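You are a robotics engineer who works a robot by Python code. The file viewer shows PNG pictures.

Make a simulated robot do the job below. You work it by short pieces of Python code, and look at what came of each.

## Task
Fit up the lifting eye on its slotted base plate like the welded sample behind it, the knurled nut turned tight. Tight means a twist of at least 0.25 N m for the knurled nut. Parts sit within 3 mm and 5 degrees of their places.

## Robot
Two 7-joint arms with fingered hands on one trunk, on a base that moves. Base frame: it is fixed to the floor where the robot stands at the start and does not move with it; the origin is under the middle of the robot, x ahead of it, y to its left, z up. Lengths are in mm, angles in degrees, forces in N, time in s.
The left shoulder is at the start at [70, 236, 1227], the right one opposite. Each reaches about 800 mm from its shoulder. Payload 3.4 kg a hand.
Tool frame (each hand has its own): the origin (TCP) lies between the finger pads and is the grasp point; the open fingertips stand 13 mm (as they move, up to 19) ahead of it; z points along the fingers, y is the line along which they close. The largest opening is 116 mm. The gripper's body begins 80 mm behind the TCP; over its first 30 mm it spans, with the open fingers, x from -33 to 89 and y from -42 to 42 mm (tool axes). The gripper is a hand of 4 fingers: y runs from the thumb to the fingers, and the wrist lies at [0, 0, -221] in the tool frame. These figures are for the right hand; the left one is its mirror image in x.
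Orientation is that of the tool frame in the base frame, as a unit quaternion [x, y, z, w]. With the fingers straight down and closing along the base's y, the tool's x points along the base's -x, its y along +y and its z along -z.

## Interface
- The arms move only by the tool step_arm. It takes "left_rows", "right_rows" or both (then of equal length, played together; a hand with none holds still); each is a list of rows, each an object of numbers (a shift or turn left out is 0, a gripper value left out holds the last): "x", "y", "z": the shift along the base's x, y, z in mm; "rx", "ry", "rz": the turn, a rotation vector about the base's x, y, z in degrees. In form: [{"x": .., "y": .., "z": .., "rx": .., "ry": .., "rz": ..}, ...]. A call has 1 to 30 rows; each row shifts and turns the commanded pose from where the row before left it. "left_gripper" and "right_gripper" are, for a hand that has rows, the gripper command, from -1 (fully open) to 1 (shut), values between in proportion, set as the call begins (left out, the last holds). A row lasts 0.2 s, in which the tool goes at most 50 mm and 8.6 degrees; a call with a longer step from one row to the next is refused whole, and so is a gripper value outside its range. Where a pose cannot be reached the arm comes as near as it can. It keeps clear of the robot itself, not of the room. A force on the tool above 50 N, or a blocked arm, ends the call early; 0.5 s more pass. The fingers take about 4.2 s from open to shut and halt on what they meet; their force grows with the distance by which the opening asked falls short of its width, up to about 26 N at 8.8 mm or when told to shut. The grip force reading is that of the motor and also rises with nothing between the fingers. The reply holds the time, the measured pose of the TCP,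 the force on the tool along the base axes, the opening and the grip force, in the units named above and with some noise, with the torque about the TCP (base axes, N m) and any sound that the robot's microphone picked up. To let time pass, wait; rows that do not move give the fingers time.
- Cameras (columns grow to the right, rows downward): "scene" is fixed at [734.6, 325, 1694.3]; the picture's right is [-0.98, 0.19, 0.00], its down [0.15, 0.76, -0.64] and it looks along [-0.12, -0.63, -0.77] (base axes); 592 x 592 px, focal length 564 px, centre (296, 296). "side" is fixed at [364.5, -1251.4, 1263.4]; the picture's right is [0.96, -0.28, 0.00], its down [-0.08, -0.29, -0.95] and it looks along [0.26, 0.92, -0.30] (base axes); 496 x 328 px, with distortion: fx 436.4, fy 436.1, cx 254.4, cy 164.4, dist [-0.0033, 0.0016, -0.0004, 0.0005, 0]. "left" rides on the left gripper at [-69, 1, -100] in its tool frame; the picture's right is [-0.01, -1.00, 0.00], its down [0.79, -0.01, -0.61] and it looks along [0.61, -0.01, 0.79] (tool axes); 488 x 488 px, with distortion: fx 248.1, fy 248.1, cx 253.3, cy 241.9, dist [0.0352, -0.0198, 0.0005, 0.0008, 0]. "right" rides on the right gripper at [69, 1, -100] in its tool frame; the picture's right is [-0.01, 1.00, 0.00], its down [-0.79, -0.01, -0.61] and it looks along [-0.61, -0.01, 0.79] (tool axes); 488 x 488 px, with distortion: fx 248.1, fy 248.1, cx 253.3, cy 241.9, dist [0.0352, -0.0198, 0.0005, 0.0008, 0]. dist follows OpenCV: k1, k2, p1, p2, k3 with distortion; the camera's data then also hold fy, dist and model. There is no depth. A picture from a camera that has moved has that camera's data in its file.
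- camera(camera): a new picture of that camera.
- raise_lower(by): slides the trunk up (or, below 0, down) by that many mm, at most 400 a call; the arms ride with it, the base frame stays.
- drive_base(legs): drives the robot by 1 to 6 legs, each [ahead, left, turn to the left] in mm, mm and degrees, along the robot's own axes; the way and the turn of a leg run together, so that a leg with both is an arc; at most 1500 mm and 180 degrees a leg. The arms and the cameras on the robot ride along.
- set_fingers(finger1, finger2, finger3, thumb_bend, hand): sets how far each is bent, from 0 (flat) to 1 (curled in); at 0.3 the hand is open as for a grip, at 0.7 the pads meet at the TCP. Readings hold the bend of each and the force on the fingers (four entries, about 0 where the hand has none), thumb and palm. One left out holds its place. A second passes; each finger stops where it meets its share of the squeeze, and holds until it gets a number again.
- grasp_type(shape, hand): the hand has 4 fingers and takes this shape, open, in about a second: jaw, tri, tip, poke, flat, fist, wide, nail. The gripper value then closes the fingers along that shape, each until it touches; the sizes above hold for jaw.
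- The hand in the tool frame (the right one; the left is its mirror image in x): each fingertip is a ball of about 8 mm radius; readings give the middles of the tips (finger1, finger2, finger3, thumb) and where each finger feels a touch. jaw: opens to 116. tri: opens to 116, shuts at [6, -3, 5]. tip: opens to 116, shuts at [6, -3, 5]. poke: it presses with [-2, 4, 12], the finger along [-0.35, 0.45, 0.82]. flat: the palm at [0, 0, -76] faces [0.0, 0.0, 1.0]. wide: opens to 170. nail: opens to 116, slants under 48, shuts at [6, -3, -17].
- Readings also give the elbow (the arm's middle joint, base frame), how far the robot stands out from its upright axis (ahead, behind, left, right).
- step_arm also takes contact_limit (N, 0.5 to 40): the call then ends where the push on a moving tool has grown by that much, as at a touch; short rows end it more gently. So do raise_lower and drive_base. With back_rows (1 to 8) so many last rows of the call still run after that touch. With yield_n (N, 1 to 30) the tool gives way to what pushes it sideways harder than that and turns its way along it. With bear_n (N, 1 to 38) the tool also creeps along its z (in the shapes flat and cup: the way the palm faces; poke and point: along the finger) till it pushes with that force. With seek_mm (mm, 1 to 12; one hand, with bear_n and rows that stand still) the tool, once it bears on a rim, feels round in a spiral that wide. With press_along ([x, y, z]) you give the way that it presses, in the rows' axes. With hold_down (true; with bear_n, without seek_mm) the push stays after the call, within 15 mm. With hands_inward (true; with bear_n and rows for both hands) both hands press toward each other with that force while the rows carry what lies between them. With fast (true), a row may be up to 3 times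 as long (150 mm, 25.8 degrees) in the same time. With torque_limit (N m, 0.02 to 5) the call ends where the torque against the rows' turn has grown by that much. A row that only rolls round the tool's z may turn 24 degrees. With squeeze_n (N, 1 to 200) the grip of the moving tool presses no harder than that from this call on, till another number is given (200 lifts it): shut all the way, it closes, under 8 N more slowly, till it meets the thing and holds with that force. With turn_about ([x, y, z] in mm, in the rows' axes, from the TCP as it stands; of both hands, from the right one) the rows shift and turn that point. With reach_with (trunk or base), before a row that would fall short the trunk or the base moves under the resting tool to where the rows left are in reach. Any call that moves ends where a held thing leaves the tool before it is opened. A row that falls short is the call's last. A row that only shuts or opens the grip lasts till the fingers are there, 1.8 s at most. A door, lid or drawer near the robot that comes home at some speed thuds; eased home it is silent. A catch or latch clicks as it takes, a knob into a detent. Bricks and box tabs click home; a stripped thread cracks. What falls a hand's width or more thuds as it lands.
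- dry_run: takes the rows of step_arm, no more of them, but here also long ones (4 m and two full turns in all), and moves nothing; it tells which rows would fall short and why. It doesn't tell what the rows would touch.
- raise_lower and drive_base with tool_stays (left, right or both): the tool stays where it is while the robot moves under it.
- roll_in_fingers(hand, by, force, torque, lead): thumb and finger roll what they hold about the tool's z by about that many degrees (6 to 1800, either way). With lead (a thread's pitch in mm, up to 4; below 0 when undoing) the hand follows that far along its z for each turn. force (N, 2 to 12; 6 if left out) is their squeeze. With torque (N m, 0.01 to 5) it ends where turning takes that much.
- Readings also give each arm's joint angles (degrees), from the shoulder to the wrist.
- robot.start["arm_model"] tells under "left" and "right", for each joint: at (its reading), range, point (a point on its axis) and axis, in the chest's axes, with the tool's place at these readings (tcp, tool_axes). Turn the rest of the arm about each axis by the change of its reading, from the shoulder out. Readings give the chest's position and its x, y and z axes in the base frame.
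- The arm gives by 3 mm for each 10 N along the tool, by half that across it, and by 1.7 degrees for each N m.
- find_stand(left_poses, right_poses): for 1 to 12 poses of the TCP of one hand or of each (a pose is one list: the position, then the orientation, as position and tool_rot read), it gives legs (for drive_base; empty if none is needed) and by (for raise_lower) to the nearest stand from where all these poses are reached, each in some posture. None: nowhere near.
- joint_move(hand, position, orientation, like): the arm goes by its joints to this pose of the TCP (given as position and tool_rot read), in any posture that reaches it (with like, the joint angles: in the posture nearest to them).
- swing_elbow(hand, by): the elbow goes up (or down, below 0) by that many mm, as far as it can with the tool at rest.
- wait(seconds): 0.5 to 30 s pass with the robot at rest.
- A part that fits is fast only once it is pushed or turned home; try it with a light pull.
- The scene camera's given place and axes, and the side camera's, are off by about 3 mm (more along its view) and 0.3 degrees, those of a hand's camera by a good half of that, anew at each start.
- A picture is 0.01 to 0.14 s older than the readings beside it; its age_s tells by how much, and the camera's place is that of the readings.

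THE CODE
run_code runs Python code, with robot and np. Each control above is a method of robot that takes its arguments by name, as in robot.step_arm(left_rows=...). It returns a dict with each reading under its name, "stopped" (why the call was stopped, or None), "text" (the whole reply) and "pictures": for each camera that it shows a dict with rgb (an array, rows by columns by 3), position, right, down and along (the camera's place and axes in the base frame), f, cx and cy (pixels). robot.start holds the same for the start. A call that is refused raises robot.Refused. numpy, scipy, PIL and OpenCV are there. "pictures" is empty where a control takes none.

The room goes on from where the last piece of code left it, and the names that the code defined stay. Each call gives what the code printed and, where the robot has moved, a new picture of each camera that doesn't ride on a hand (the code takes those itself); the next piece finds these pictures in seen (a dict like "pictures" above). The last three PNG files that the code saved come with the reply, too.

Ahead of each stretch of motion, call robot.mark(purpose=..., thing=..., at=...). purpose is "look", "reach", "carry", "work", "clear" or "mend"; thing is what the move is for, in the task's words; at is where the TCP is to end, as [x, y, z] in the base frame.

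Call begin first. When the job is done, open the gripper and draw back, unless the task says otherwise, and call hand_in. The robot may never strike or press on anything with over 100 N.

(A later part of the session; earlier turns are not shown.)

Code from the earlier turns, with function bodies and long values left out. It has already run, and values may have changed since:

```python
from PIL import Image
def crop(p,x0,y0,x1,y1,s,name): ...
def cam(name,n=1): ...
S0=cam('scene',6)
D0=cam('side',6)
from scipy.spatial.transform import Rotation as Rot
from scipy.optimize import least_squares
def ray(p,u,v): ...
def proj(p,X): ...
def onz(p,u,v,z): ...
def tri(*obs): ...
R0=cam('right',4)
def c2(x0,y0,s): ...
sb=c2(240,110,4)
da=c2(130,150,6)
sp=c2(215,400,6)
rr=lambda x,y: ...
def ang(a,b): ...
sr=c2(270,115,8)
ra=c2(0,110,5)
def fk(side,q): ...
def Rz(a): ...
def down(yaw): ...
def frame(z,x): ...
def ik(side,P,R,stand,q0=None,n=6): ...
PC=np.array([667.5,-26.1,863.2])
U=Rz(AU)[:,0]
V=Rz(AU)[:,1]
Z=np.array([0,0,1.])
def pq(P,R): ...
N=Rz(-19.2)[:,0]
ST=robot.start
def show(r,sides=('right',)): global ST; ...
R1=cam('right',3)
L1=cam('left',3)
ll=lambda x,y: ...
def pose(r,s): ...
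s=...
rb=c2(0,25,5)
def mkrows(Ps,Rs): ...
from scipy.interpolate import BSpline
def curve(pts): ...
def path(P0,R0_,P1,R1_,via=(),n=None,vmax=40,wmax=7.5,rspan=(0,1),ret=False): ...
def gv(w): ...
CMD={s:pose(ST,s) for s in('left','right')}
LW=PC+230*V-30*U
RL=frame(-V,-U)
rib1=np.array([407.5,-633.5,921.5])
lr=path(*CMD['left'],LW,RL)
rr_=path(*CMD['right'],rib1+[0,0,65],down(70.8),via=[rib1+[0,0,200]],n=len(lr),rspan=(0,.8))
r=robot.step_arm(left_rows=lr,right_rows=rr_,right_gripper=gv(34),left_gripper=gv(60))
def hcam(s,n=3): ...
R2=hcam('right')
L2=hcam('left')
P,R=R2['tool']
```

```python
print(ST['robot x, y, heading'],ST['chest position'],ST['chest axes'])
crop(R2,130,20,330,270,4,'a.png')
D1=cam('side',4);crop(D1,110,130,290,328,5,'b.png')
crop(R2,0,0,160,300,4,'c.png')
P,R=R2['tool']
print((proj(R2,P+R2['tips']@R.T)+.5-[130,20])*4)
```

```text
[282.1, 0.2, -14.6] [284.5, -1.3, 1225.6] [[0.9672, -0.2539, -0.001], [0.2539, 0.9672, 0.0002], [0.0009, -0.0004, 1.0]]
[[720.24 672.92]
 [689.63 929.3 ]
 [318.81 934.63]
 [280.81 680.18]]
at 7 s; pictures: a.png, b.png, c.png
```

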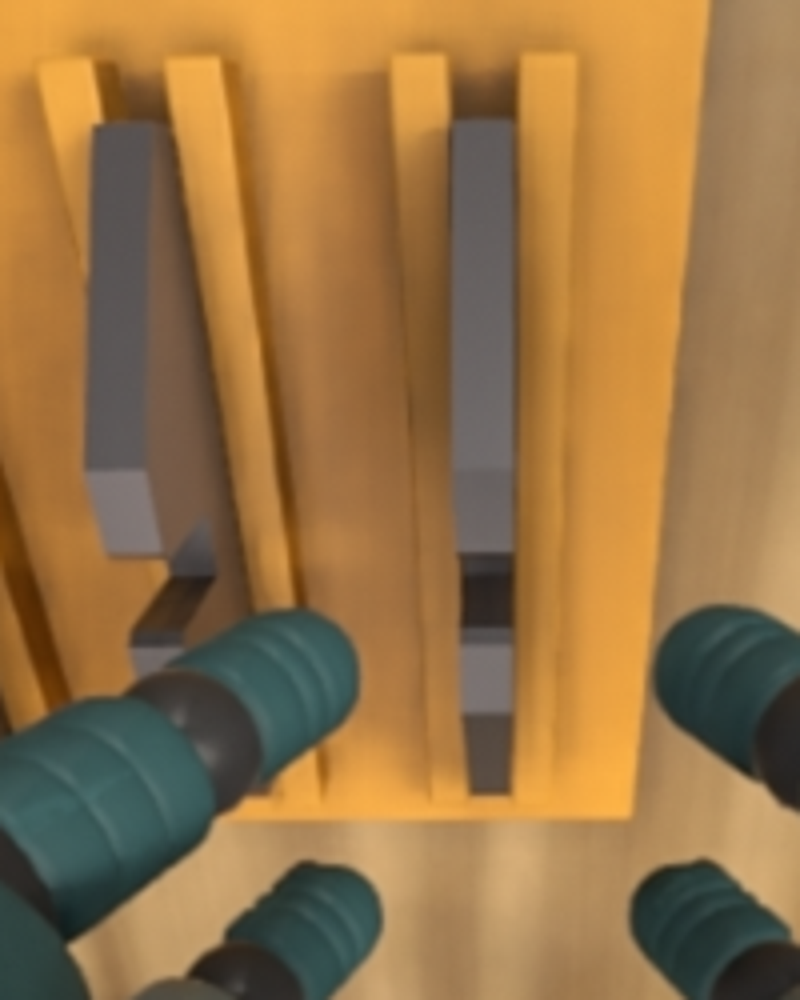

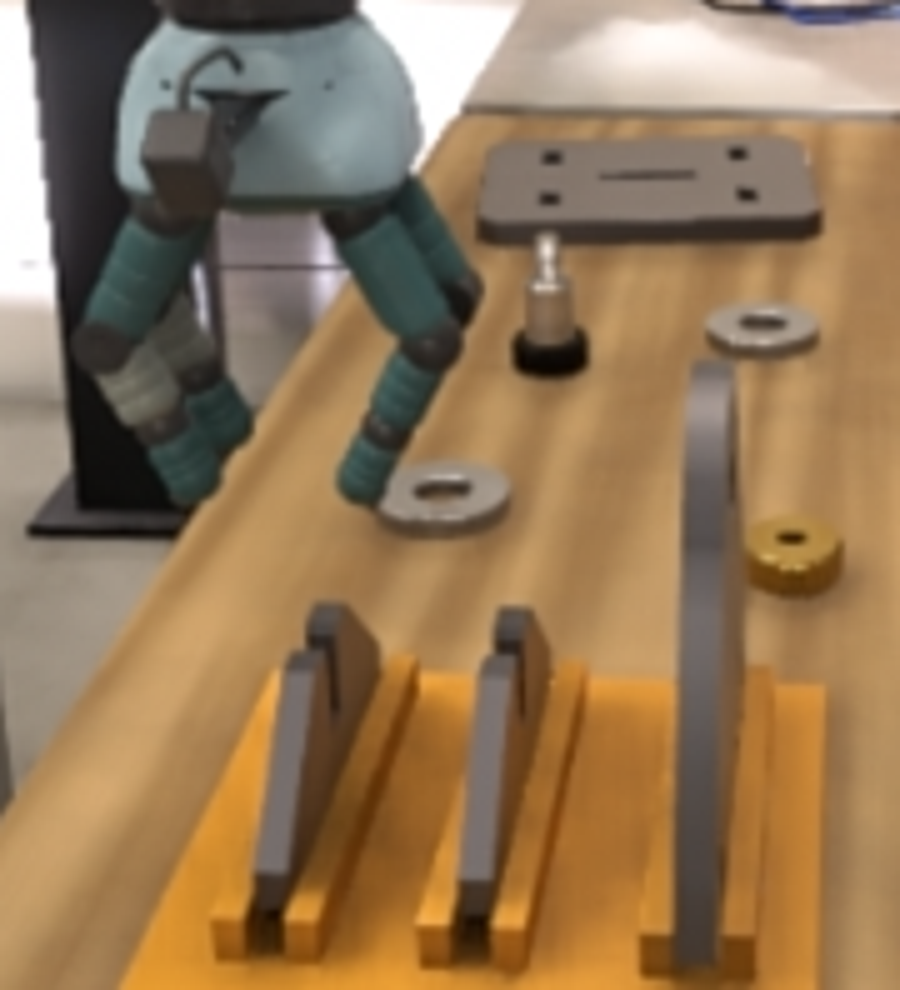

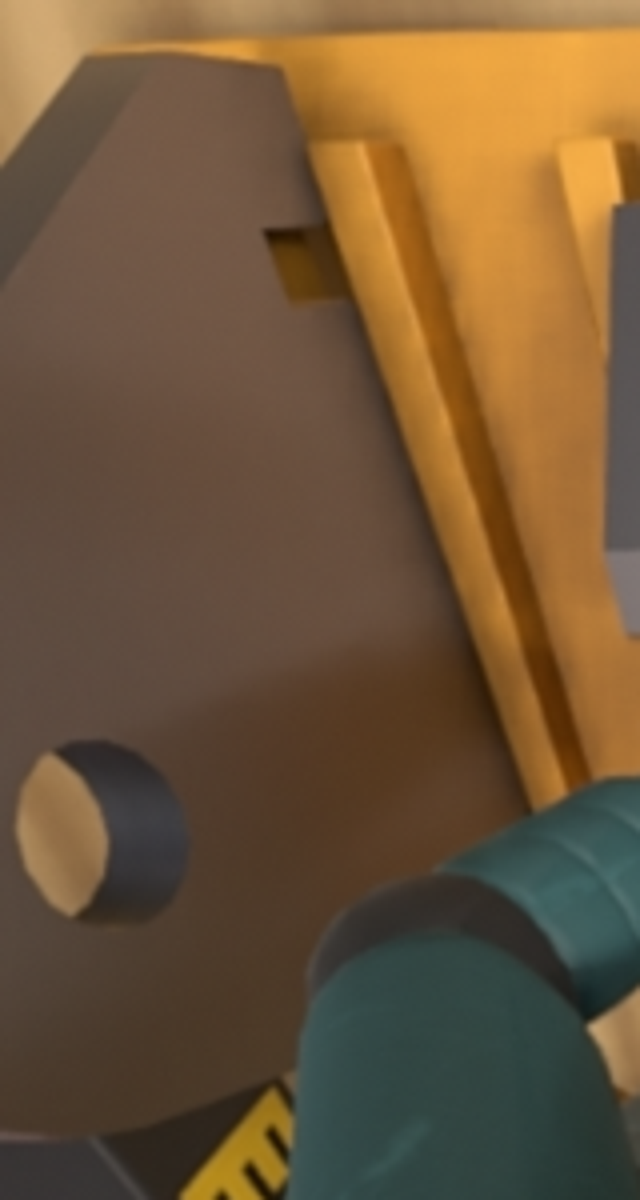

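```python
rc=c2(130,20,4); dc=c2(110,130,5); rd=c2(220,50,5); h2=c2(0,0,2); re_=c2(160,180,6); lb=c2(80,40,5)
OBS={
'r1end-':[(R2,*rc(484,120)),(D1,*dc(270,873))],
'r1pk-':[(R2,*rc(484,469)),(D1,*dc(299,669)),(R0,*ra(150,393))],
'r1n-':[(R2,*rc(485,553)),(R1,*rb(148,289)),(R0,*ra(210,405))],
'r1n+':[(R2,*rc(486,644)),(R1,*rb(228,293)),(R0,*ra(275,428))],
'r1pk+':[(R2,*rc(487,713)),(R1,*rb(295,298)),(R0,*ra(331,441)),(D1,*dc(329,602))],
'r1end+':[(R2,*rc(490,795)),(R1,*rb(592,294)),(S0,*sr(678,707))],
'r2end-':[(R2,*rc(123,123)),(D1,*dc(475,881))],
'r2pk-':[(R2,*rc(115,470)),(D1,*dc(496,675))],
'r2n-':[(R2,*rc(136,556)),(R1,*rb(264,583)),(R0,*ra(240,581))],
'r2n+':[(R2,*rc(157,646)),(R1,*rb(335,589))],
'r2pk+':[(R1,*rb(394,593)),(D1,*dc(514,607))],
'r2end+':[(R1,*rb(650,558)),(S0,*sr(458,688))],
'w1':[(R2,*h2(513,612)),(R1,*rd(188,201)),(R0,*re_(362,211)),(S0,*sb(439,625)),(D0,*da(411,467))],
'w2':[(R0,*re_(806,649)),(S0,*sb(119,918)),(D0,*da(795,267)),(L1,*ll(567.5,144))],
'pin':[(R1,*rd(867,410)),(R0,*re_(859,541)),(S0,*sb(363,796)),(D0,*da(537,165))],
'nut':[(R1,*rr(1061,294)),(R0,*re_(107,541)),(S0,*sb(160,516)),(D0,*da(830,524))],
'rkA':[(R2,*h2(618,11)),(R0,*ra(22,96)),(S0,*sr(848,436))],
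'rkB':[(R2,*rc(634,819)),(R0,*ra(683,297)),(R1,*rb(697,95)),(S0,*sr(814,848))],
'rkC':[(R1,*rb(820,862)),(S0,*sr(84,778)),(D1,*dc(827,685))],
's++':[(S0,*sp(243,528)),(D0,*da(765,64)),(L1,*lb(277,300)),(L2,*h2(154,37))],
's+-':[(S0,*sp(267,220)),(D0,*da(777,113)),(L1,*lb(643,291)),(L2,*h2(234,52))],
's-+':[(S0,*sp(713,543)),(D0,*da(541,68)),(L1,*lb(412,774)),(L2,*h2(238,304))],
's--':[(S0,*sp(709,231)),(D0,*da(539,118)),(L1,*lb(700,767)),(L2,*h2(289,268))],
}
for k,o in OBS.items(): print(k,*tri(*o))
for p in (S0,):p['name']='scene'
for p in (D0,D1):p['name']='side'
for p in (R0,R1,R2):p['name']='right'
for p in (L1,L2):p['name']='left'
def adj(p,d):
    A=np.stack([p['right'],p['down'],p['along']],1); q=dict(p)
    q['position']=p['position']+A@d[:3]; B=A@Rot.from_rotvec(np.radians(d[3:])).as_matrix()
    q['right'],q['down'],q['along']=B.T; return q
CAL={k:np.zeros(6) for k in('scene','side','right','left')}
def bundle(OBS,fixed=()):
    names=list(OBS); pics=[]
    for o in OBS.values():
        for p,_,_ in o:
            if p['name'] in('left','right') and not any(p is q for q in pics): pics.append(p)
    cams=list(CAL); X0=np.array([tri(*OBS[k])[0] for k in names])
    def un(x): return x[:24].reshape(4,6),x[24:24+6*len(pics)].reshape(-1,6),x[24+6*len(pics):].reshape(-1,3)
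    def f(x):
        c,e,X=un(x); res=[(c[:2]/[3,3,5,.3,.3,.3]).ravel(),(c[2:]/[1.5,1.5,2,.18,.18,.18]).ravel(),(e/[.8,.8,.8,.15,.15,.15]).ravel()]
        cache={}
        for k,Xk in zip(names,X):
            for p,u,v in OBS[k]:
                if id(p) not in cache:
                    d=c[cams.index(p['name'])].copy()
                    for i,q in enumerate(pics):
                        if q is p:d+=e[i]
                    cache[id(p)]=adj(p,d)
                res.append((proj(cache[id(p)],Xk)[0]-[u,v])/.5)
        for p,Xf,uv,sg in fixed: res.append((proj(adj(p,c[cams.index(p['name'])]),Xf)[0]-uv)/sg)
        return np.concatenate(res)
    r=least_squares(f,np.r_[np.zeros(24+6*len(pics)),X0.ravel()],loss='soft_l1',max_nfev=30)
    c,e,X=un(r.x); print('cost',r.cost,len(r.fun)-len(r.x))
    for k,d in zip(cams,c): CAL[k]=d; print(k,d)
    for p,d in zip(pics,e): p['err']=d
    print(e)
    return dict(zip(names,X))
PT=bundle(OBS)
for k,v in PT.items(): print(k,v)
print(ang(PT['r1end-'],PT['r1end+']),ang(PT['r2end-'],PT['r2end+']),(PT['r1pk-']+PT['r1pk+'])/2,(PT['r2pk-']+PT['r2pk+'])/2)
```

```text
r1end- [ 385.84 -695.42  879.63] [1.49 1.49]
r1pk- [ 399.98 -653.91  919.6 ] [1.04 2.33 1.42]
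r1n- [ 404.26 -641.5   916.69] [0.63 1.2  0.87]
r1n+ [ 409.91 -625.99  917.52] [0.65 0.98 0.72]
r1pk+ [ 414.56 -612.55  918.44] [1.06 1.02 1.09 1.5 ]
r1end+ [ 429.03 -571.91  878.13] [0.95 1.72 1.61]
r2end- [ 442.16 -715.12  878.8 ] [1.76 1.76]
r2pk- [ 456.84 -673.87  919.73] [2.24 2.24]
r2n- [ 460.62 -661.21  916.9 ] [0.72 1.34 1.17]
r2n+ [ 466.68 -645.45  916.36] [0.9 0.9]
r2pk+ [ 472.04 -631.2   919.07] [0.4 0.4]
r2end+ [ 485.94 -589.24  880.7 ] [1.35 1.35]
w1 [ 480.15 -414.39  856.36] [2.46 1.14 0.9  0.3  2.6 ]
w2 [ 667.28 -267.96  856.83] [1.94 1.22 1.73 0.36]
pin [ 556.88 -270.47  915.09] [0.7  1.31 0.66 0.84]
nut [ 604.5  -510.02  864.35] [1.46 2.11 1.63 1.8 ]
rkA [ 339.62 -704.43  855.47] [0.18 1.7  1.76]
rkB [ 398.85 -536.52  853.49] [0.64 0.68 1.98 1.2 ]
rkC [ 588.28 -601.91  854.46] [1.94 1.07 0.99]
s++ [732.63   0.81 863.94] [1.27 0.54 1.02 0.85]
s+- [714.49 -79.9  863.58] [1.07 0.91 1.13 0.66]
s-+ [618.79  26.09 864.03] [1.87 0.7  1.89 1.11]
s-- [600.77 -54.55 864.2 ] [1.28 1.15 1.35 0.94]
cost 11.039063572377069 79
scene [ 0.45 -0.95  6.78  0.01  0.04  0.01]
side [-0.81  1.18 -3.19  0.06 -0.    0.16]
right [-0.48  0.59 -3.31 -0.11  0.03 -0.15]
left [ 0.31 -0.05  0.69  0.01 -0.04  0.1 ]
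[[-0.31  0.27 -0.33 -0.08  0.   -0.05]
 [ 0.39  0.05 -0.01  0.02  0.09 -0.08]
 [-0.2  -0.15  0.04 -0.01 -0.07  0.05]
 [ 0.08 -0.2   0.15  0.03 -0.01  0.08]
 [ 0.01  0.19 -0.04 -0.02 -0.01 -0.01]]
r1end- [ 385.16 -696.54  879.49]
r1pk- [ 399.87 -655.08  920.72]
r1n- [ 404.38 -642.15  920.05]
r1n+ [ 409.85 -626.7   920.46]
r1pk+ [ 414.28 -613.66  920.27]
r1end+ [ 428.78 -572.12  879.63]
r2end- [ 442.   -716.44  879.14]
r2pk- [ 456.47 -674.81  920.22]
r2n- [ 460.77 -661.7   920.33]
r2n+ [ 466.27 -646.29  920.27]
r2pk+ [ 470.78 -633.82  919.86]
r2end+ [ 484.8  -592.45  878.15]
w1 [ 479.67 -414.41  857.67]
w2 [ 666.67 -267.61  858.16]
pin [ 556.21 -270.03  916.54]
nut [ 603.99 -510.37  865.2 ]
rkA [ 339.99 -705.64  855.48]
rkB [ 398.92 -536.7   855.3 ]
rkC [ 587.2  -603.39  854.36]
s++ [731.81  -0.97 864.63]
s+- [713.44 -81.3  864.08]
s-+ [618.26  24.45 864.6 ]
s-- [600.19 -55.64 865.06]
(np.float64(70.68189096788893), np.float64(131.8428444345952)) (np.float64(70.95740358955112), np.float64(131.17382254894005)) [ 407.08 -634.37  920.5 ] [ 463.62 -654.31  920.04]
at 7 s; pictures: none, as the robot has not moved
```

```python
def cc(p): return adj(p,CAL[p['name']]+p.get('err',0))
def hcam(s,n=3):
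    p=cam(s,n);p['name']=s
    if s in('left','right'): p['tool']=pose(ST,s);p['tips']=np.array(ST[s+'_fingertips']);p['cmd']=CMD[s]
    return p
def go(s,P,R=None,via=(),n=None,vmax=40,wmax=7.5,rspan=(0,1),w=None,dry=False,extra=0,**kw):
    P=np.array(P,float); R=CMD[s][1] if R is None else R
    rows=path(*CMD[s],P,R,via=via,n=n,vmax=vmax,wmax=wmax,rspan=rspan)+[dict(x=0)]*extra
    if dry:
        print(len(rows),robot.dry_run(**{s+'_rows':rows})['text']); return
    if w is not None: kw[s+'_gripper']=gv(w)
    r=robot.step_arm(**{s+'_rows':rows},**kw); show(r,(s,))
    Pm,Rm=pose(r,s); print('   err',Pm-P,np.degrees(Rot.from_matrix(Rm@R.T).as_rotvec()))
    CMD[s]=(P,R) if not r['stopped'] else (Pm,R)
    return r
CMD['right']=(np.array([404.9,-630.3,986.8]),down(70.8))
CMD['left']=(np.array([685.8,208.4,1021.]),RL)
r=go('right',[407.1,-634.4,909],vmax=25,w=26)
R3=hcam('right');crop(R3,100,40,420,340,3,'a.png')
```

```text
t 8.5 stopped None
right P [407.3, -636.8, 908.4] q [-0.578, 0.816, 0.003, 0.002] F [0.7, 0.0, 0.4] T [0.02, -0.01, -0.03] w 25.2 g 0.0
   ff [0.0, 0.0, 0.1, 0.0, 0.1, 0.0] tips [[18.6, 21.5, 4.9], [-18.7, 20.9, 5.4], [-18.8, -21.1, 4.5], [18.8, -21.3, 5.9]] j [46.8, 110.1, -77.0, 99.5, -79.4, 60.4, -7.0] el [178.9, -492.2, 1277.3]
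   right joints allow a turn about the tool's z of: [180.0, -160.0]
   err [ 0.2 -2.4 -0.6] [ 0.41  0.01 -0.18]
at 9 s; pictures: scene, side, a.png
```

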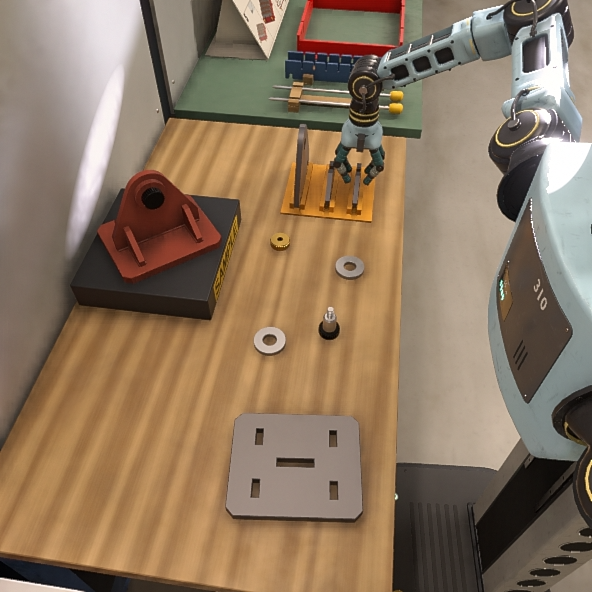

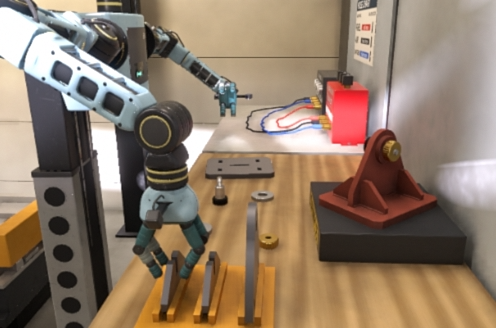

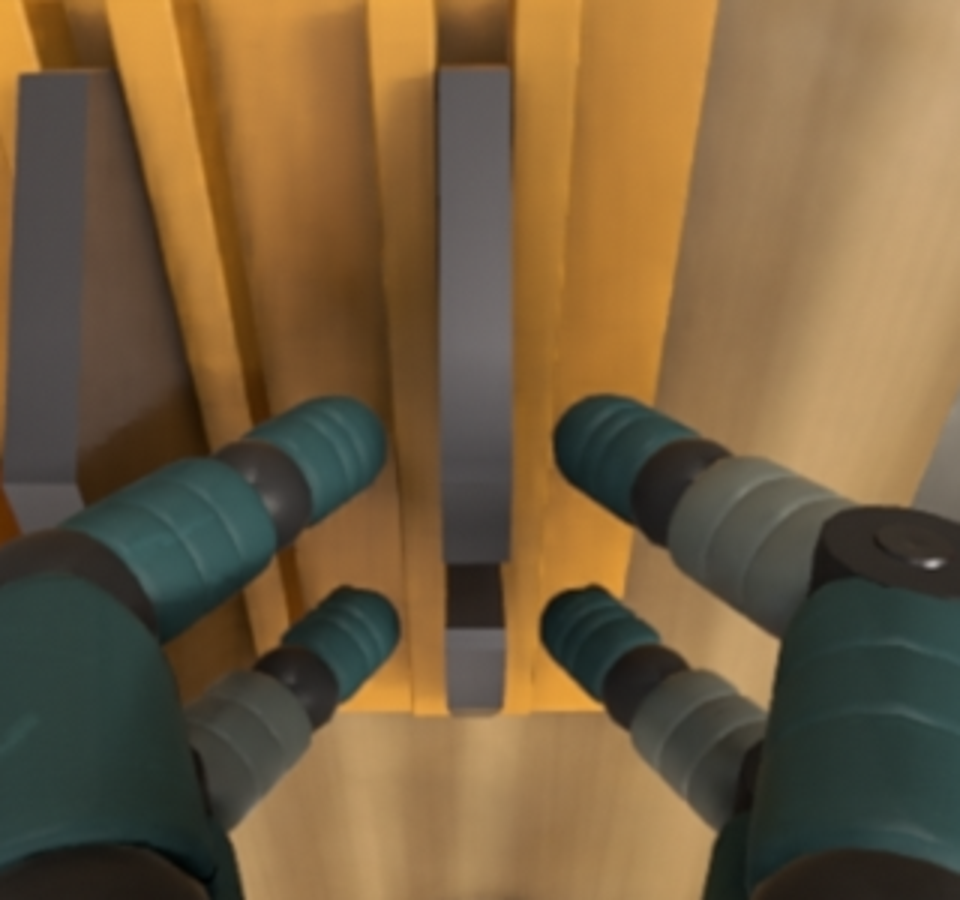

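```python
h3=c2(100,40,3)
OBS['r1end-'].append((R3,*h3(474,67)));OBS['r1pk-'].append((R3,*h3(477,481)));OBS['r1n-'].append((R3,*h3(477,562)));OBS['r1n+'].append((R3,*h3(476,646)))
OBS['r2end-'].append((R3,*h3(53,72)));OBS['r2pk-'].append((R3,*h3(40,483)))
PT=bundle(OBS)
P,R=R3['tool']
for k in('r1end-','r1pk-','r1n-','r1n+','r1pk+'): print(k,PT[k],R.T@(PT[k]-P))
print(R.T@(R3['position']-P),[np.round(R.T@R3[k],4).tolist() for k in('right','down','along')])
r=go('right',CMD['right'][0]+CMD['right'][1]@[-1.0,0.7,0],n=1,w=0,extra=4)
R4=hcam('right');crop(R4,100,40,420,340,3,'a.png')
```

```text
cost 12.521836361051443 91
scene [ 0.41 -0.94  6.64  0.02  0.02  0.  ]
side [-0.42  1.27 -3.2   0.06 -0.    0.13]
right [-0.48  0.92 -3.01 -0.1   0.01 -0.17]
left [ 0.35 -0.19  0.49  0.03 -0.03  0.11]
[[-0.58 -0.08 -1.1  -0.02 -0.02 -0.11]
 [ 0.24  0.42  0.56 -0.05  0.03  0.05]
 [ 0.35  0.03 -0.09  0.02  0.07 -0.08]
 [-0.22 -0.11  0.02 -0.02 -0.07  0.03]
 [ 0.12 -0.23  0.12  0.04 -0.    0.08]
 [-0.02  0.17 -0.05 -0.02 -0.02 -0.01]]
r1end- [ 385.54 -697.3   879.66] [64.49  0.38 28.31]
r1pk- [ 400.19 -655.66  920.66] [ 20.07   0.48 -12.39]
r1n- [ 404.69 -642.65  920.1 ] [  6.31   0.55 -11.74]
r1n+ [ 410.18 -627.25  920.37] [-10.05   0.48 -11.9 ]
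r1pk+ [ 414.63 -614.17  920.24] [-23.86   0.62 -11.68]
[  67.96   -0.77 -101.56] [[-0.0102, 0.9999, 0.0018], [-0.7968, -0.0071, -0.6043], [-0.6043, -0.0075, 0.7967]]
t 9.9 stopped None
right P [407.1, -635.6, 908.5] q [-0.579, 0.815, 0.002, 0.002] F [-1.0, -0.3, -0.6] T [0.06, -0.04, 0.0] w 5.0 g 26.3
   ff [22.7, 22.3, 20.9, 0.1, 23.5, 0.1] tips [[19.0, 11.3, 4.9], [-20.1, 10.7, 4.3], [-18.5, -9.6, 3.8], [19.3, -9.3, 3.7]] j [46.7, 110.1, -77.1, 99.9, -79.6, 60.1, -6.7] el [178.9, -492.2, 1277.3]
   left_mean force: [-0.07, -0.15, -0.08] | right_mean force: [0.0, 0.0, 0.15] | right_touch: [[19.1, 5.5, 5.3], [-18.4, 6.0, 3.9], [-18.8, -4.1, 3.6], [19.3, -3.5, 4.6]] | right joints allow a turn about the tool's z of: [180.0, -160.0]
   err [ 0.33 -2.37 -0.5 ] [ 0.32 -0.05 -0.02]
at 10 s; pictures: scene, side, a.png
```

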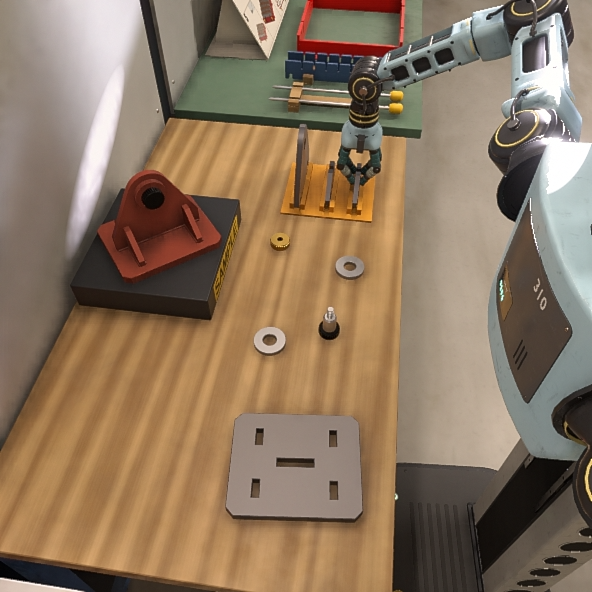

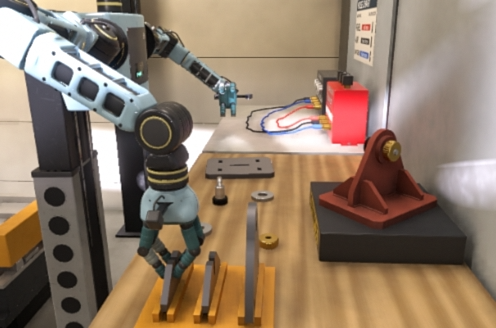

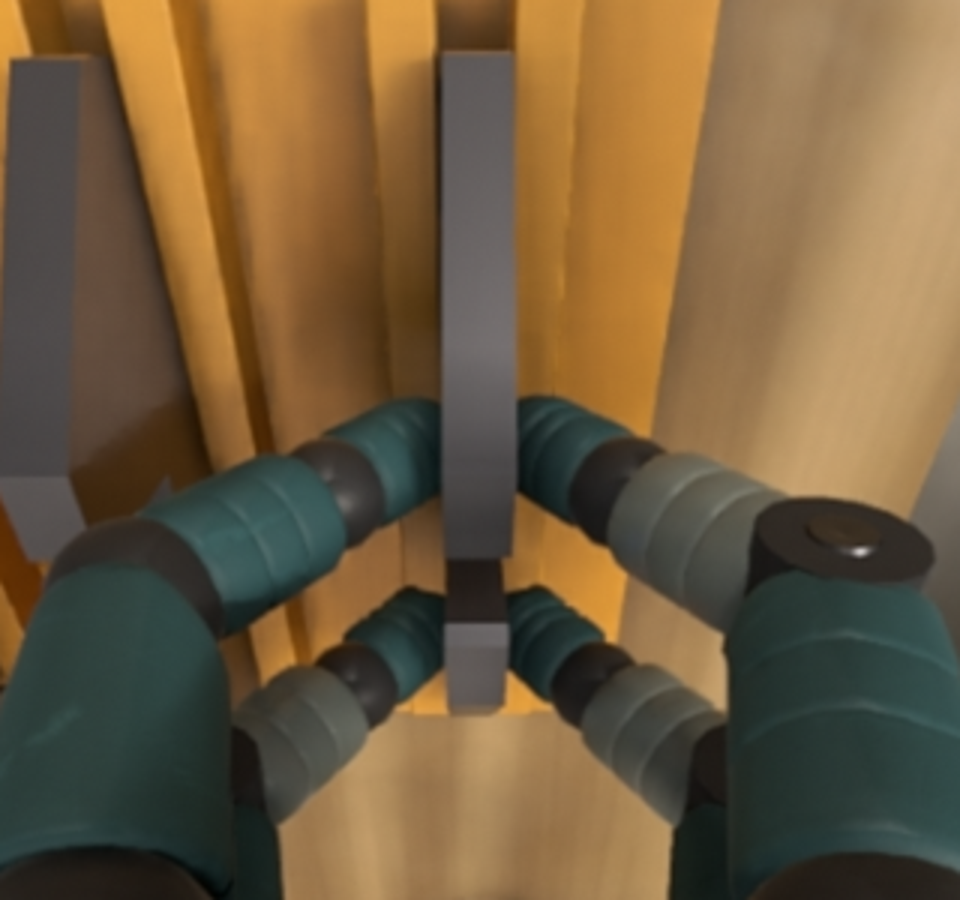

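```python
CMD['right']=(CMD['right'][0]+[0.2,-2,-0.4],CMD['right'][1])
far=(PT['s++']+PT['s+-'])/2; near=(PT['s-+']+PT['s--'])/2; print(far,near)
robot.mark(purpose='carry',thing='first cross rib, into the far slots of the base plate',at=[float(far[0]),float(far[1]),907])
p0=CMD['right'][0]
r=go('right',[far[0],far[1],936],down(77.2),via=[p0+[0,0,40],p0+[0,0,110],[far[0],far[1],1015]],rspan=(.2,.8),vmax=45)
R5=hcam('right');L5=hcam('left');S5=hcam('scene');D5=hcam('side')
crop(R5,100,20,460,340,3,'a.png');crop(L5,0,0,300,220,4,'b.png');crop(S5,200,340,380,535,5,'c.png')
```

```text
[722.95 -41.34 864.24] [609.49 -15.82 864.71]
t 14.6 stopped stopped in row 20 (right hand): the held thing left the tool; the commanded pose is now the measured one
right P [724.6, -40.7, 936.7] q [-0.622, 0.783, -0.001, 0.002] F [-0.6, -0.7, -1.4] T [-0.03, 0.0, -0.02] w 0.9 g 0.2
   ff [0.1, 0.0, 0.1, 0.0, 0.0, 0.0] tips [[19.3, 6.5, 4.0], [-19.2, 6.1, 4.5], [-19.2, -5.5, 2.0], [19.1, -4.9, 2.3]] j [73.9, 1.9, -83.5, 79.2, -107.1, 92.4, 74.3] el [551.9, -292.3, 1154.1]
   right joints allow a turn about the tool's z of: [100.0, -240.0] | stopped in row 20 (right hand): the held thing left the tool; the commanded pose is now the measured one
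   err [1.65 0.64 0.7 ] [ 0.05 -0.25 -0.27]
at 15 s; pictures: scene, side, a.png, b.png, c.png
```

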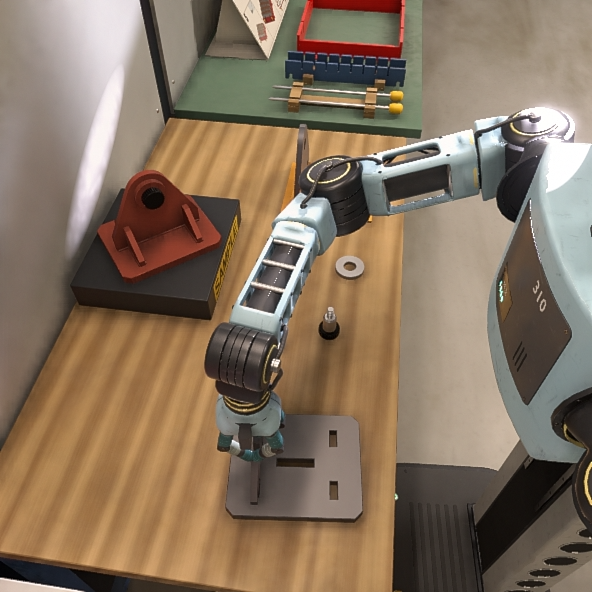

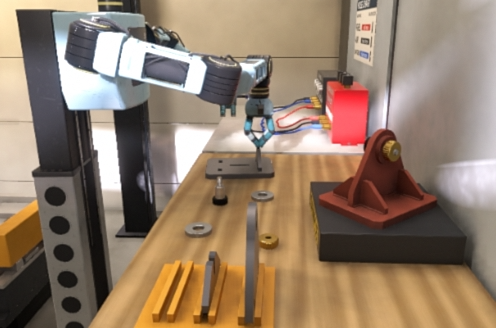

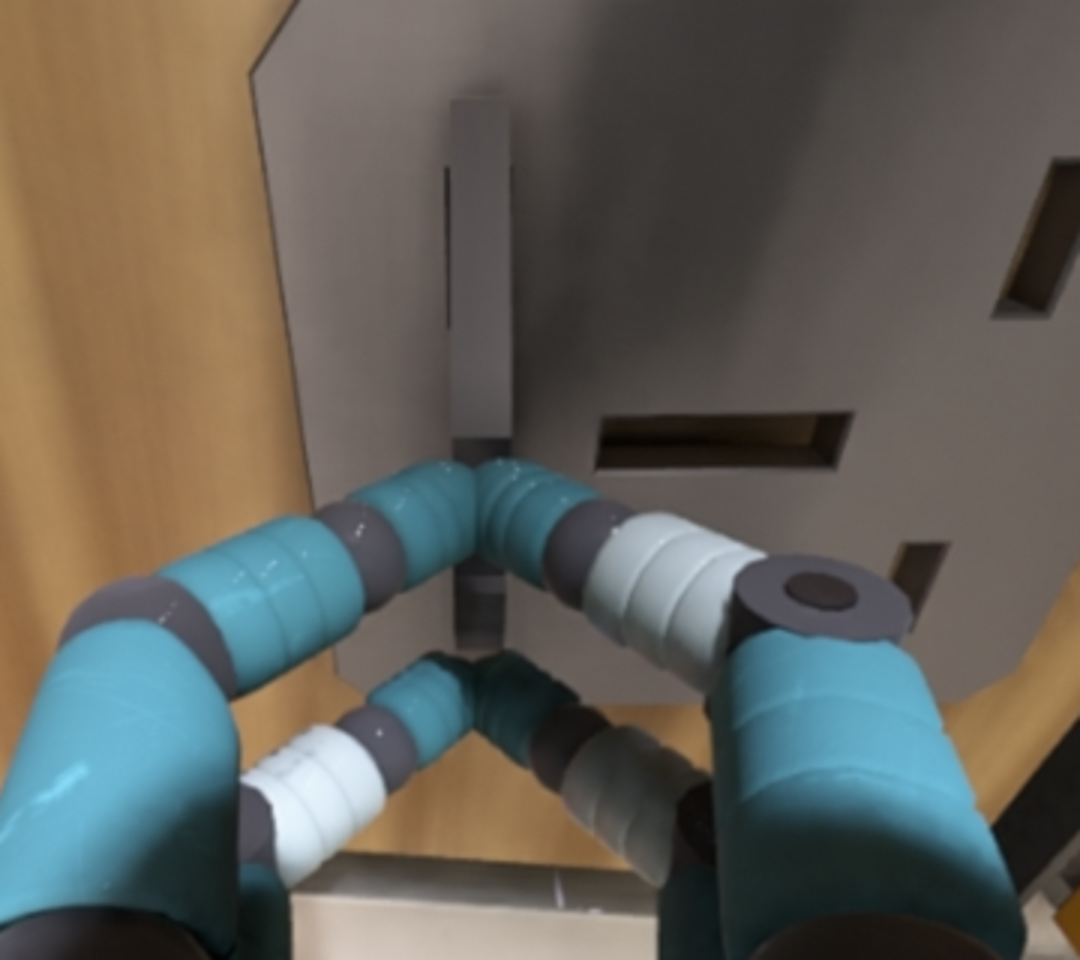

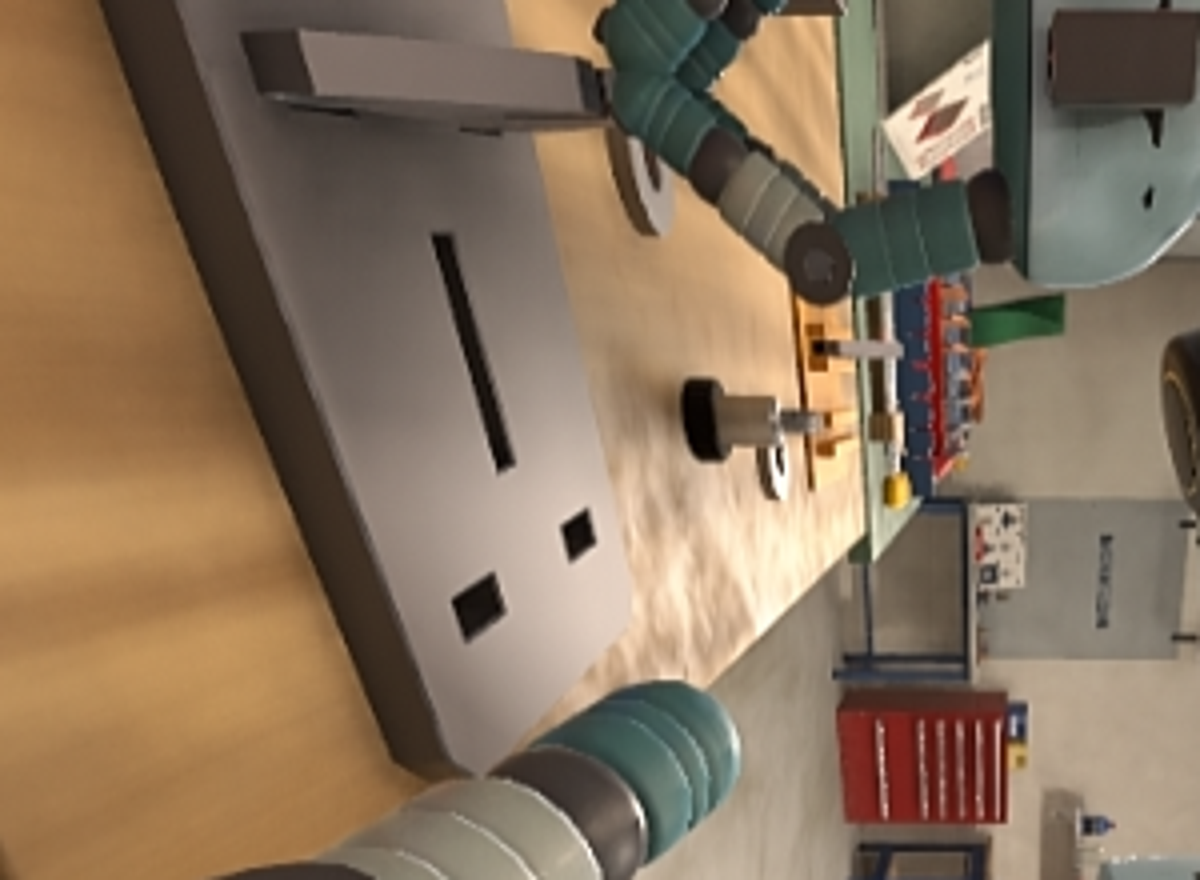

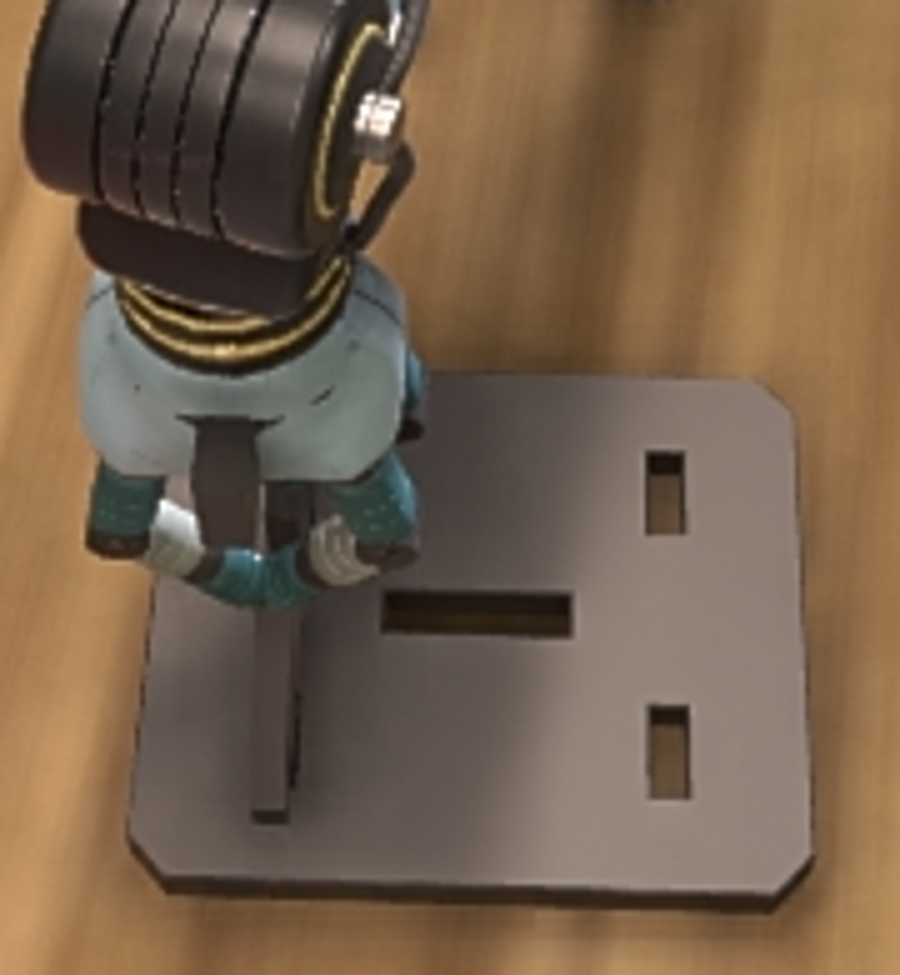

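```python
print(r['text'][-600:])
h5=c2(100,20,3); l5=c2(0,0,4); s5=c2(200,340,5)
OBS['a_pk+']=[(R5,*h5(480,627)),(L5,*l5(580,87))]
OBS['a_end+']=[(R5,*h5(480,648)),(L5,*l5(306,62)),(S5,*s5(270,808))]
OBS['s-+']+=[(L5,*l5(479,607))];OBS['s--']+=[(L5,*l5(578,535)),(R5,*h5(1051,241))]
OBS['sc']=[(R5,*h5(722,441)),(L5,*l5(473,358)),(S0,*sp(483,375)),(L1,*lb(514,563))]
PT=bundle(OBS)
for k in('a_pk+','a_end+','s++','s+-','s-+','s--','sc'):print(k,PT[k])
print(onz(cc(R5),*h5(480,98),877.5),onz(cc(R5),*h5(482,438),918.5))
crop(L5,50,0,170,50,10,'a.png');crop(D5,235,125,285,185,16,'b.png')
```

```text
9.3, 6.5, 4.0], [-19.2, 6.1, 4.5], [-19.2, -5.5, 2.0], [19.1, -4.9, 2.3]]
right_joint angles: [73.9, 1.9, -83.5, 79.2, -107.1, 92.4, 74.3]
right_elbow: [551.9, -292.3, 1154.1]
right joints allow a turn about the tool's z of: [100.0, -240.0]
trunk travel left (down, up): [-733.0, 207.0]
robot x, y, heading: [282.1, 0.2, -14.6]
stands out: [487.0, 263.0, 583.0, 290.0]
chest position: [287.0, 0.0, 1226.7]
chest axes: [[0.9672, -0.2539, -0.0024], [0.2539, 0.9672, -0.002], [0.0028, 0.0013, 1.0]]
stopped in row 20 (right hand): the held thing left the tool; the commanded pose is now the measured one
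cost 27.855659770363683 106
scene [ 0.63 -0.72  8.02  0.06  0.01 -0.01]
side [-0.44  0.1  -2.26  0.01 -0.    0.13]
right [-0.59  1.61 -3.56 -0.1  -0.02 -0.18]
left [ 0.38 -0.21  0.94  0.07  0.04  0.09]
[[-0.52 -0.19 -1.12 -0.   -0.01 -0.11]
 [ 0.28  0.31  0.48 -0.04  0.03  0.05]
 [ 0.35 -0.02  0.04  0.04  0.09 -0.08]
 [-0.18 -0.22  0.11 -0.01 -0.06  0.04]
 [ 0.24 -0.21  0.15  0.03  0.01  0.13]
 [-0.1   0.09  0.02 -0.02 -0.05  0.  ]
 [-0.02  0.05 -0.03  0.04  0.07 -0.05]
 [-0.13  0.53 -0.2  -0.06 -0.05 -0.01]]
a_pk+ [726.35 -24.91 915.78]
a_end+ [735.35  12.07 871.07]
s++ [731.82  -2.05 864.47]
s+- [713.52 -82.29 864.09]
s-+ [618.21  23.34 864.54]
s-- [600.32 -56.52 864.97]
sc [665.49 -29.4  864.08]
[ 707.83 -106.44  877.5 ] [717.65 -63.66 918.5 ]
at 15 s; pictures: a.png, b.png
```

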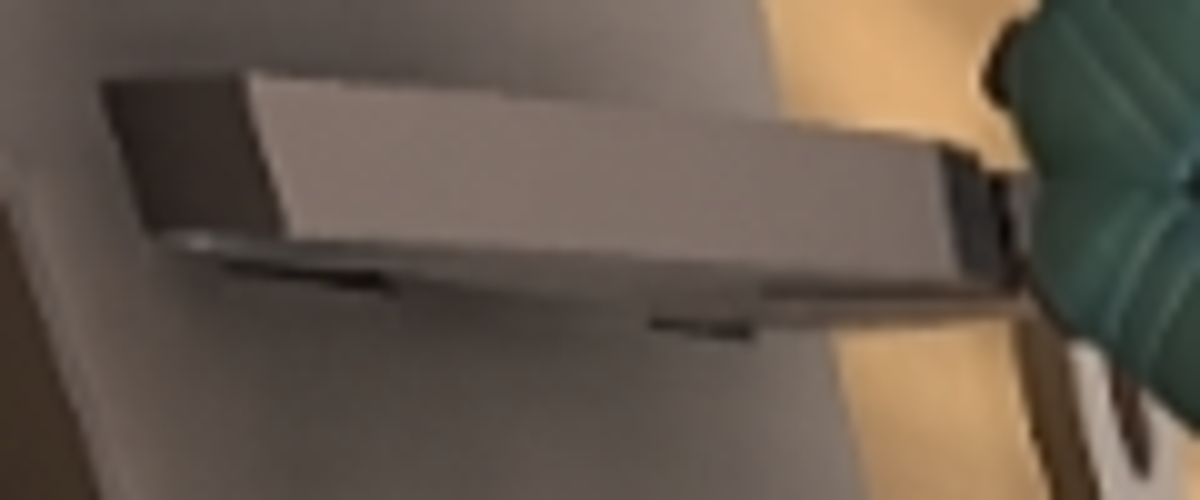

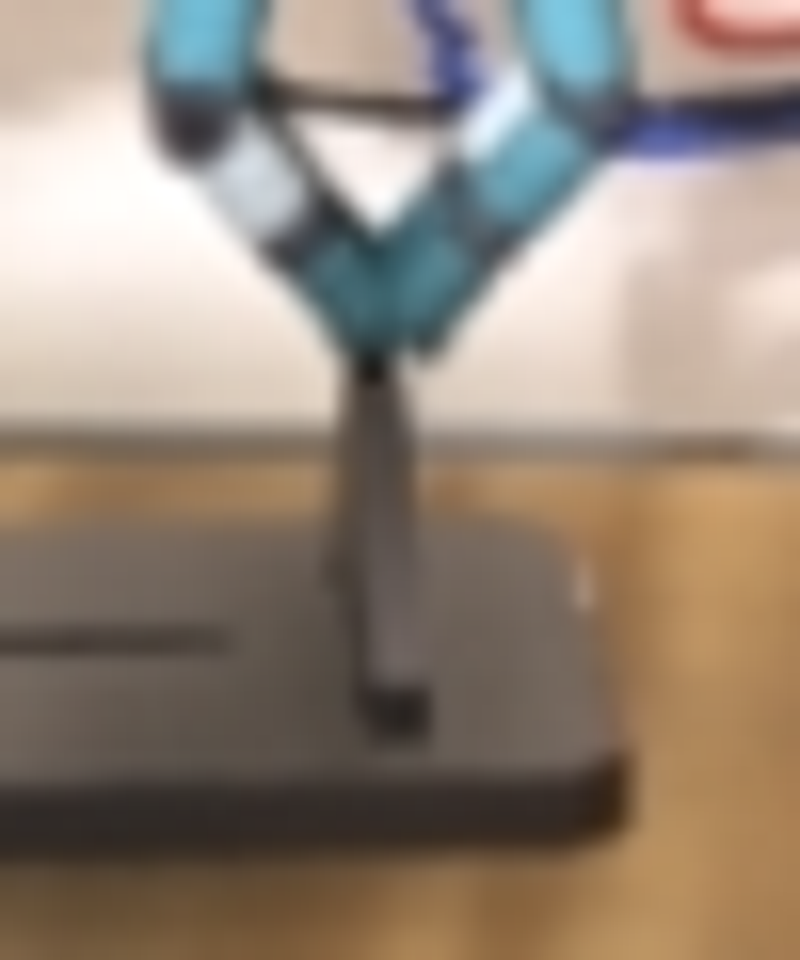

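```python
del OBS['a_pk+']; OBS['a_end+']=[(L5,*l5(306,62)),(S5,*s5(270,808))]
OBS['a_foot+']=[(L5,*l5(251,63)),(S5,*s5(271,823))]
PT=bundle(OBS)
for k in('a_foot+','a_end+','s++','s+-','s-+','s--','sc'):print(k,PT[k])
from PIL import ImageDraw
def overlay(p,polys,box,s,name,col=(0,255,0)):
    x0,y0,x1,y1=box
    im=Image.fromarray(p['rgb'][y0:y1,x0:x1]).resize(((x1-x0)*s,(y1-y0)*s),Image.BICUBIC);d=ImageDraw.Draw(im);q=cc(p)
    for L in polys:
        L=np.array(L,float); L=np.concatenate([np.linspace(L[i],L[i+1],6) for i in range(len(L)-1)])
        uv=(proj(q,L)+.5-[x0,y0])*s; d.line([tuple(a) for a in uv],fill=col,width=1)
    im.save(name)
RIB=np.array([(-65.7,0),(-65.7,13),(-22,54),(-7.3,54),(-7.3,27),(7.3,27),(7.3,54),(22,54),(65.7,13),(65.7,0),(-65.7,0)])
def slab(prof,t,o,ax,up=Z):
    n=np.cross(up,ax); A=[o+np.outer(prof[:,0],ax)+np.outer(prof[:,1],up)+n*t/2*sg for sg in(1,-1)]
    return A+[[a,b] for a,b in zip(*A)]
def rect(o,a,b): return [o+a+b,o+a-b,o-a-b,o-a+b,o+a+b]
PC=np.mean([PT[k] for k in('s++','s+-','s-+','s--')],0);print(PC,ang(PT['s--']+PT['s-+'],PT['s+-']+PT['s++']))
def platepolys(PC,U,V):
    return [rect(PC+58.3*a*U+41.2*b*V,6.3*U,14.2*V) for a in(1,-1) for b in(1,-1)]+[rect(PC,29.5*U,7.3*V)]+[[PC+a*U+b*V for a,b in[(100,70),(88,82),(-88,82),(-100,70),(-100,-70),(-88,-82),(88,-82),(100,-70),(100,70)]]]
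pol=platepolys(PC,U,V)+slab(RIB,10,PC+58.3*U,V)
overlay(R5,pol,(150,20,488,280),3,'a.png');overlay(L5,pol,(20,0,200,200),5,'b.png')
```

```text
cost 13.77107294530088 104
scene [ 0.39 -1.08  7.51  0.03  0.02 -0.  ]
side [-0.35  0.59 -2.13  0.02 -0.    0.14]
right [-0.7   1.5  -2.86 -0.08  0.02 -0.15]
left [ 0.48 -0.42  1.03  0.04 -0.01  0.13]
[[-0.59 -0.16 -1.12 -0.01 -0.02 -0.11]
 [ 0.27  0.38  0.45 -0.04  0.03  0.05]
 [ 0.35  0.01 -0.04  0.04  0.08 -0.09]
 [-0.19 -0.25  0.02 -0.   -0.06  0.03]
 [ 0.24 -0.26  0.1   0.04  0.02  0.09]
 [-0.15  0.14 -0.06 -0.01 -0.05 -0.02]
 [ 0.05  0.    0.1  -0.    0.02  0.01]
 [-0.1   0.38  0.01 -0.04 -0.01  0.01]]
a_foot+ [737.28  22.5  866.03]
a_end+ [737.15  22.14 877.13]
s++ [732.01  -1.89 864.38]
s+- [713.68 -82.13 863.92]
s-+ [618.45  23.54 864.45]
s-- [600.47 -56.37 864.76]
sc [665.55 -29.39 864.  ]
[666.15 -29.21 864.38] (np.float64(-12.718053357696808), np.float64(232.48083890137042))
at 15 s; pictures: a.png, b.png
```

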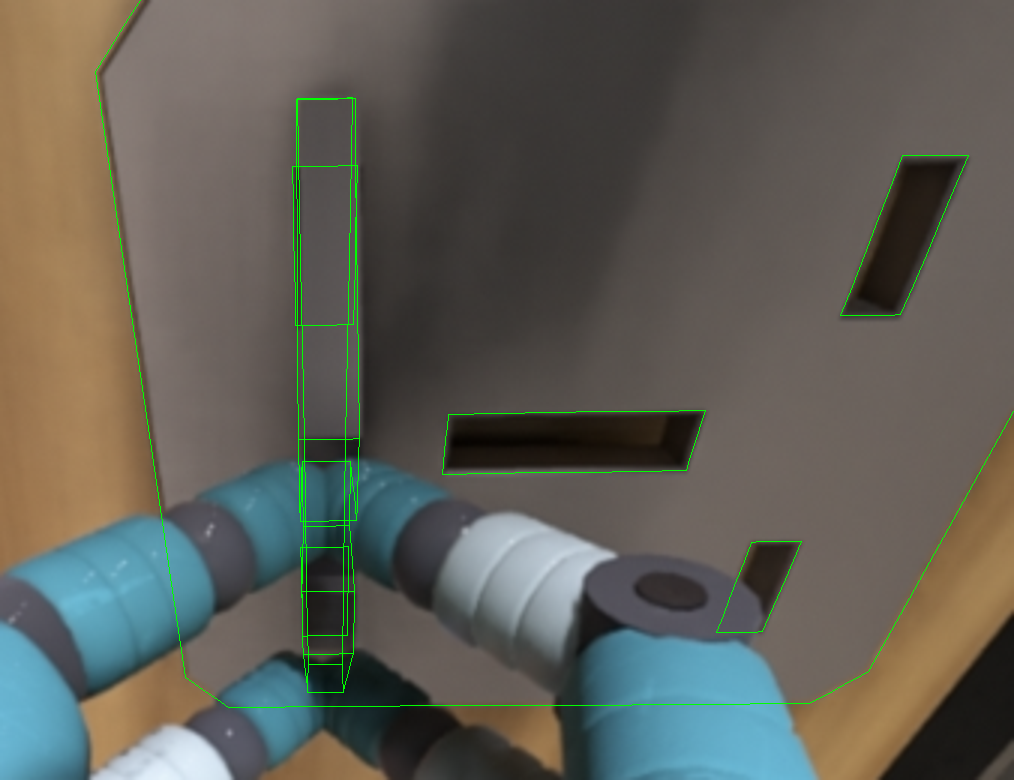

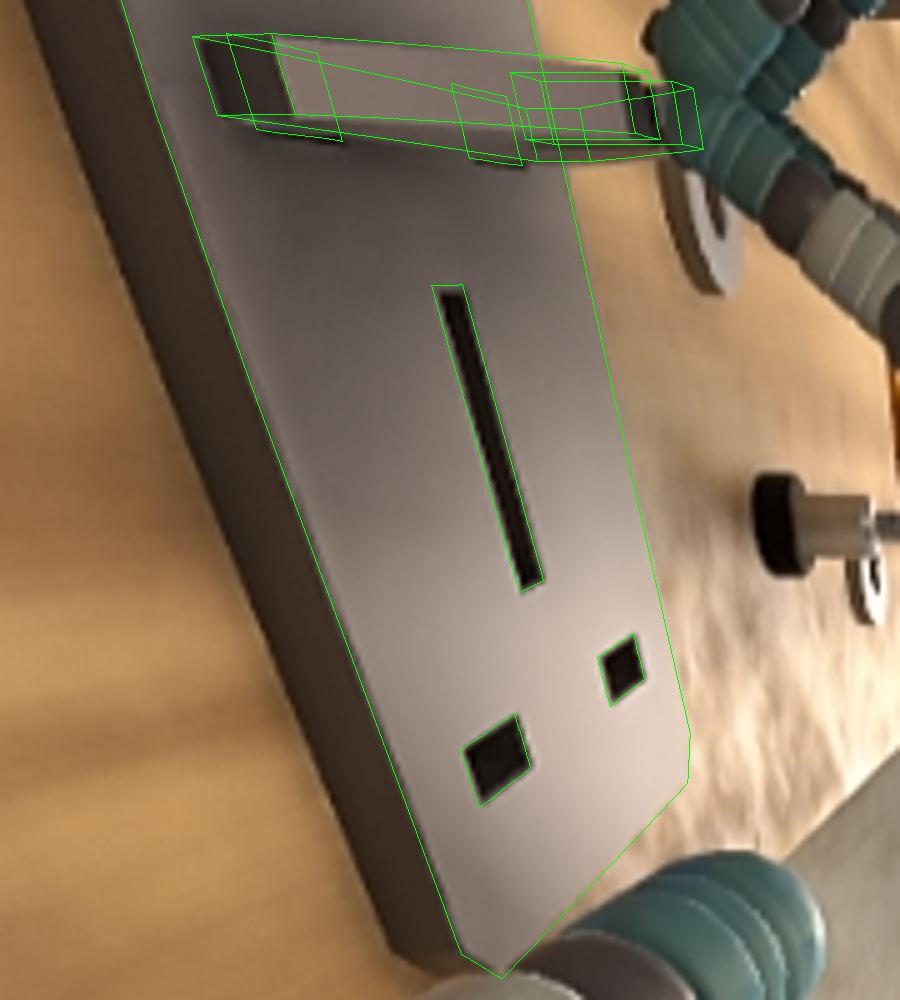

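```python
AU=-12.75;U=Rz(AU)[:,0];V=Rz(AU)[:,1]
T=Rz(70.8)[:,0]
rib2=(PT['r2pk-']+PT['r2pk+']+PT['r2n-']+PT['r2n+'])/4;print(rib2)
def rot(ax,a): return Rot.from_rotvec(np.array(ax)*np.radians(a)).as_matrix()
Rt=rot(T,-7)@down(70.8); print(Rt[:,2]@N)
G2=np.array([rib2[0],rib2[1],891])-5*Rt[:,2]
hv=G2+[0,0,62]-4*N
robot.mark(purpose='reach',thing='second cross rib',at=G2.tolist())
p0=CMD['right'][0]
r=go('right',hv,Rt,via=[p0+[0,0,55],hv-25*N+120*T+[0,0,40]],vmax=45,w=22,rspan=(.1,.7))
R6=hcam('right');D6=hcam('side')
crop(R6,0,0,400,340,3,'a.png');crop(D6,140,130,290,328,5,'b.png')
```

```text
[ 464.19 -654.45  920.57]
0.12186934340514748
t 18.9 stopped None
right P [460.8, -651.9, 957.4] q [-0.576, 0.815, -0.049, 0.036] F [-0.1, 0.0, -0.1] T [0.03, -0.02, -0.02] w 19.7 g 0.1
   ff [0.1, 0.0, 0.0, 0.0, 0.0, 0.0] tips [[19.4, 19.3, 4.7], [-19.3, 19.6, 5.4], [-18.6, -18.8, 4.9], [19.5, -19.1, 4.9]] j [64.2, 107.0, -79.7, 97.5, -83.7, 67.7, -4.9] el [178.7, -494.9, 1251.4]
   right joints allow a turn about the tool's z of: [170.0, -160.0]
   err [ 0.96  1.04 -0.56] [ 0.13 -0.02 -0.29]
at 19 s; pictures: scene, side, a.png, b.png
```

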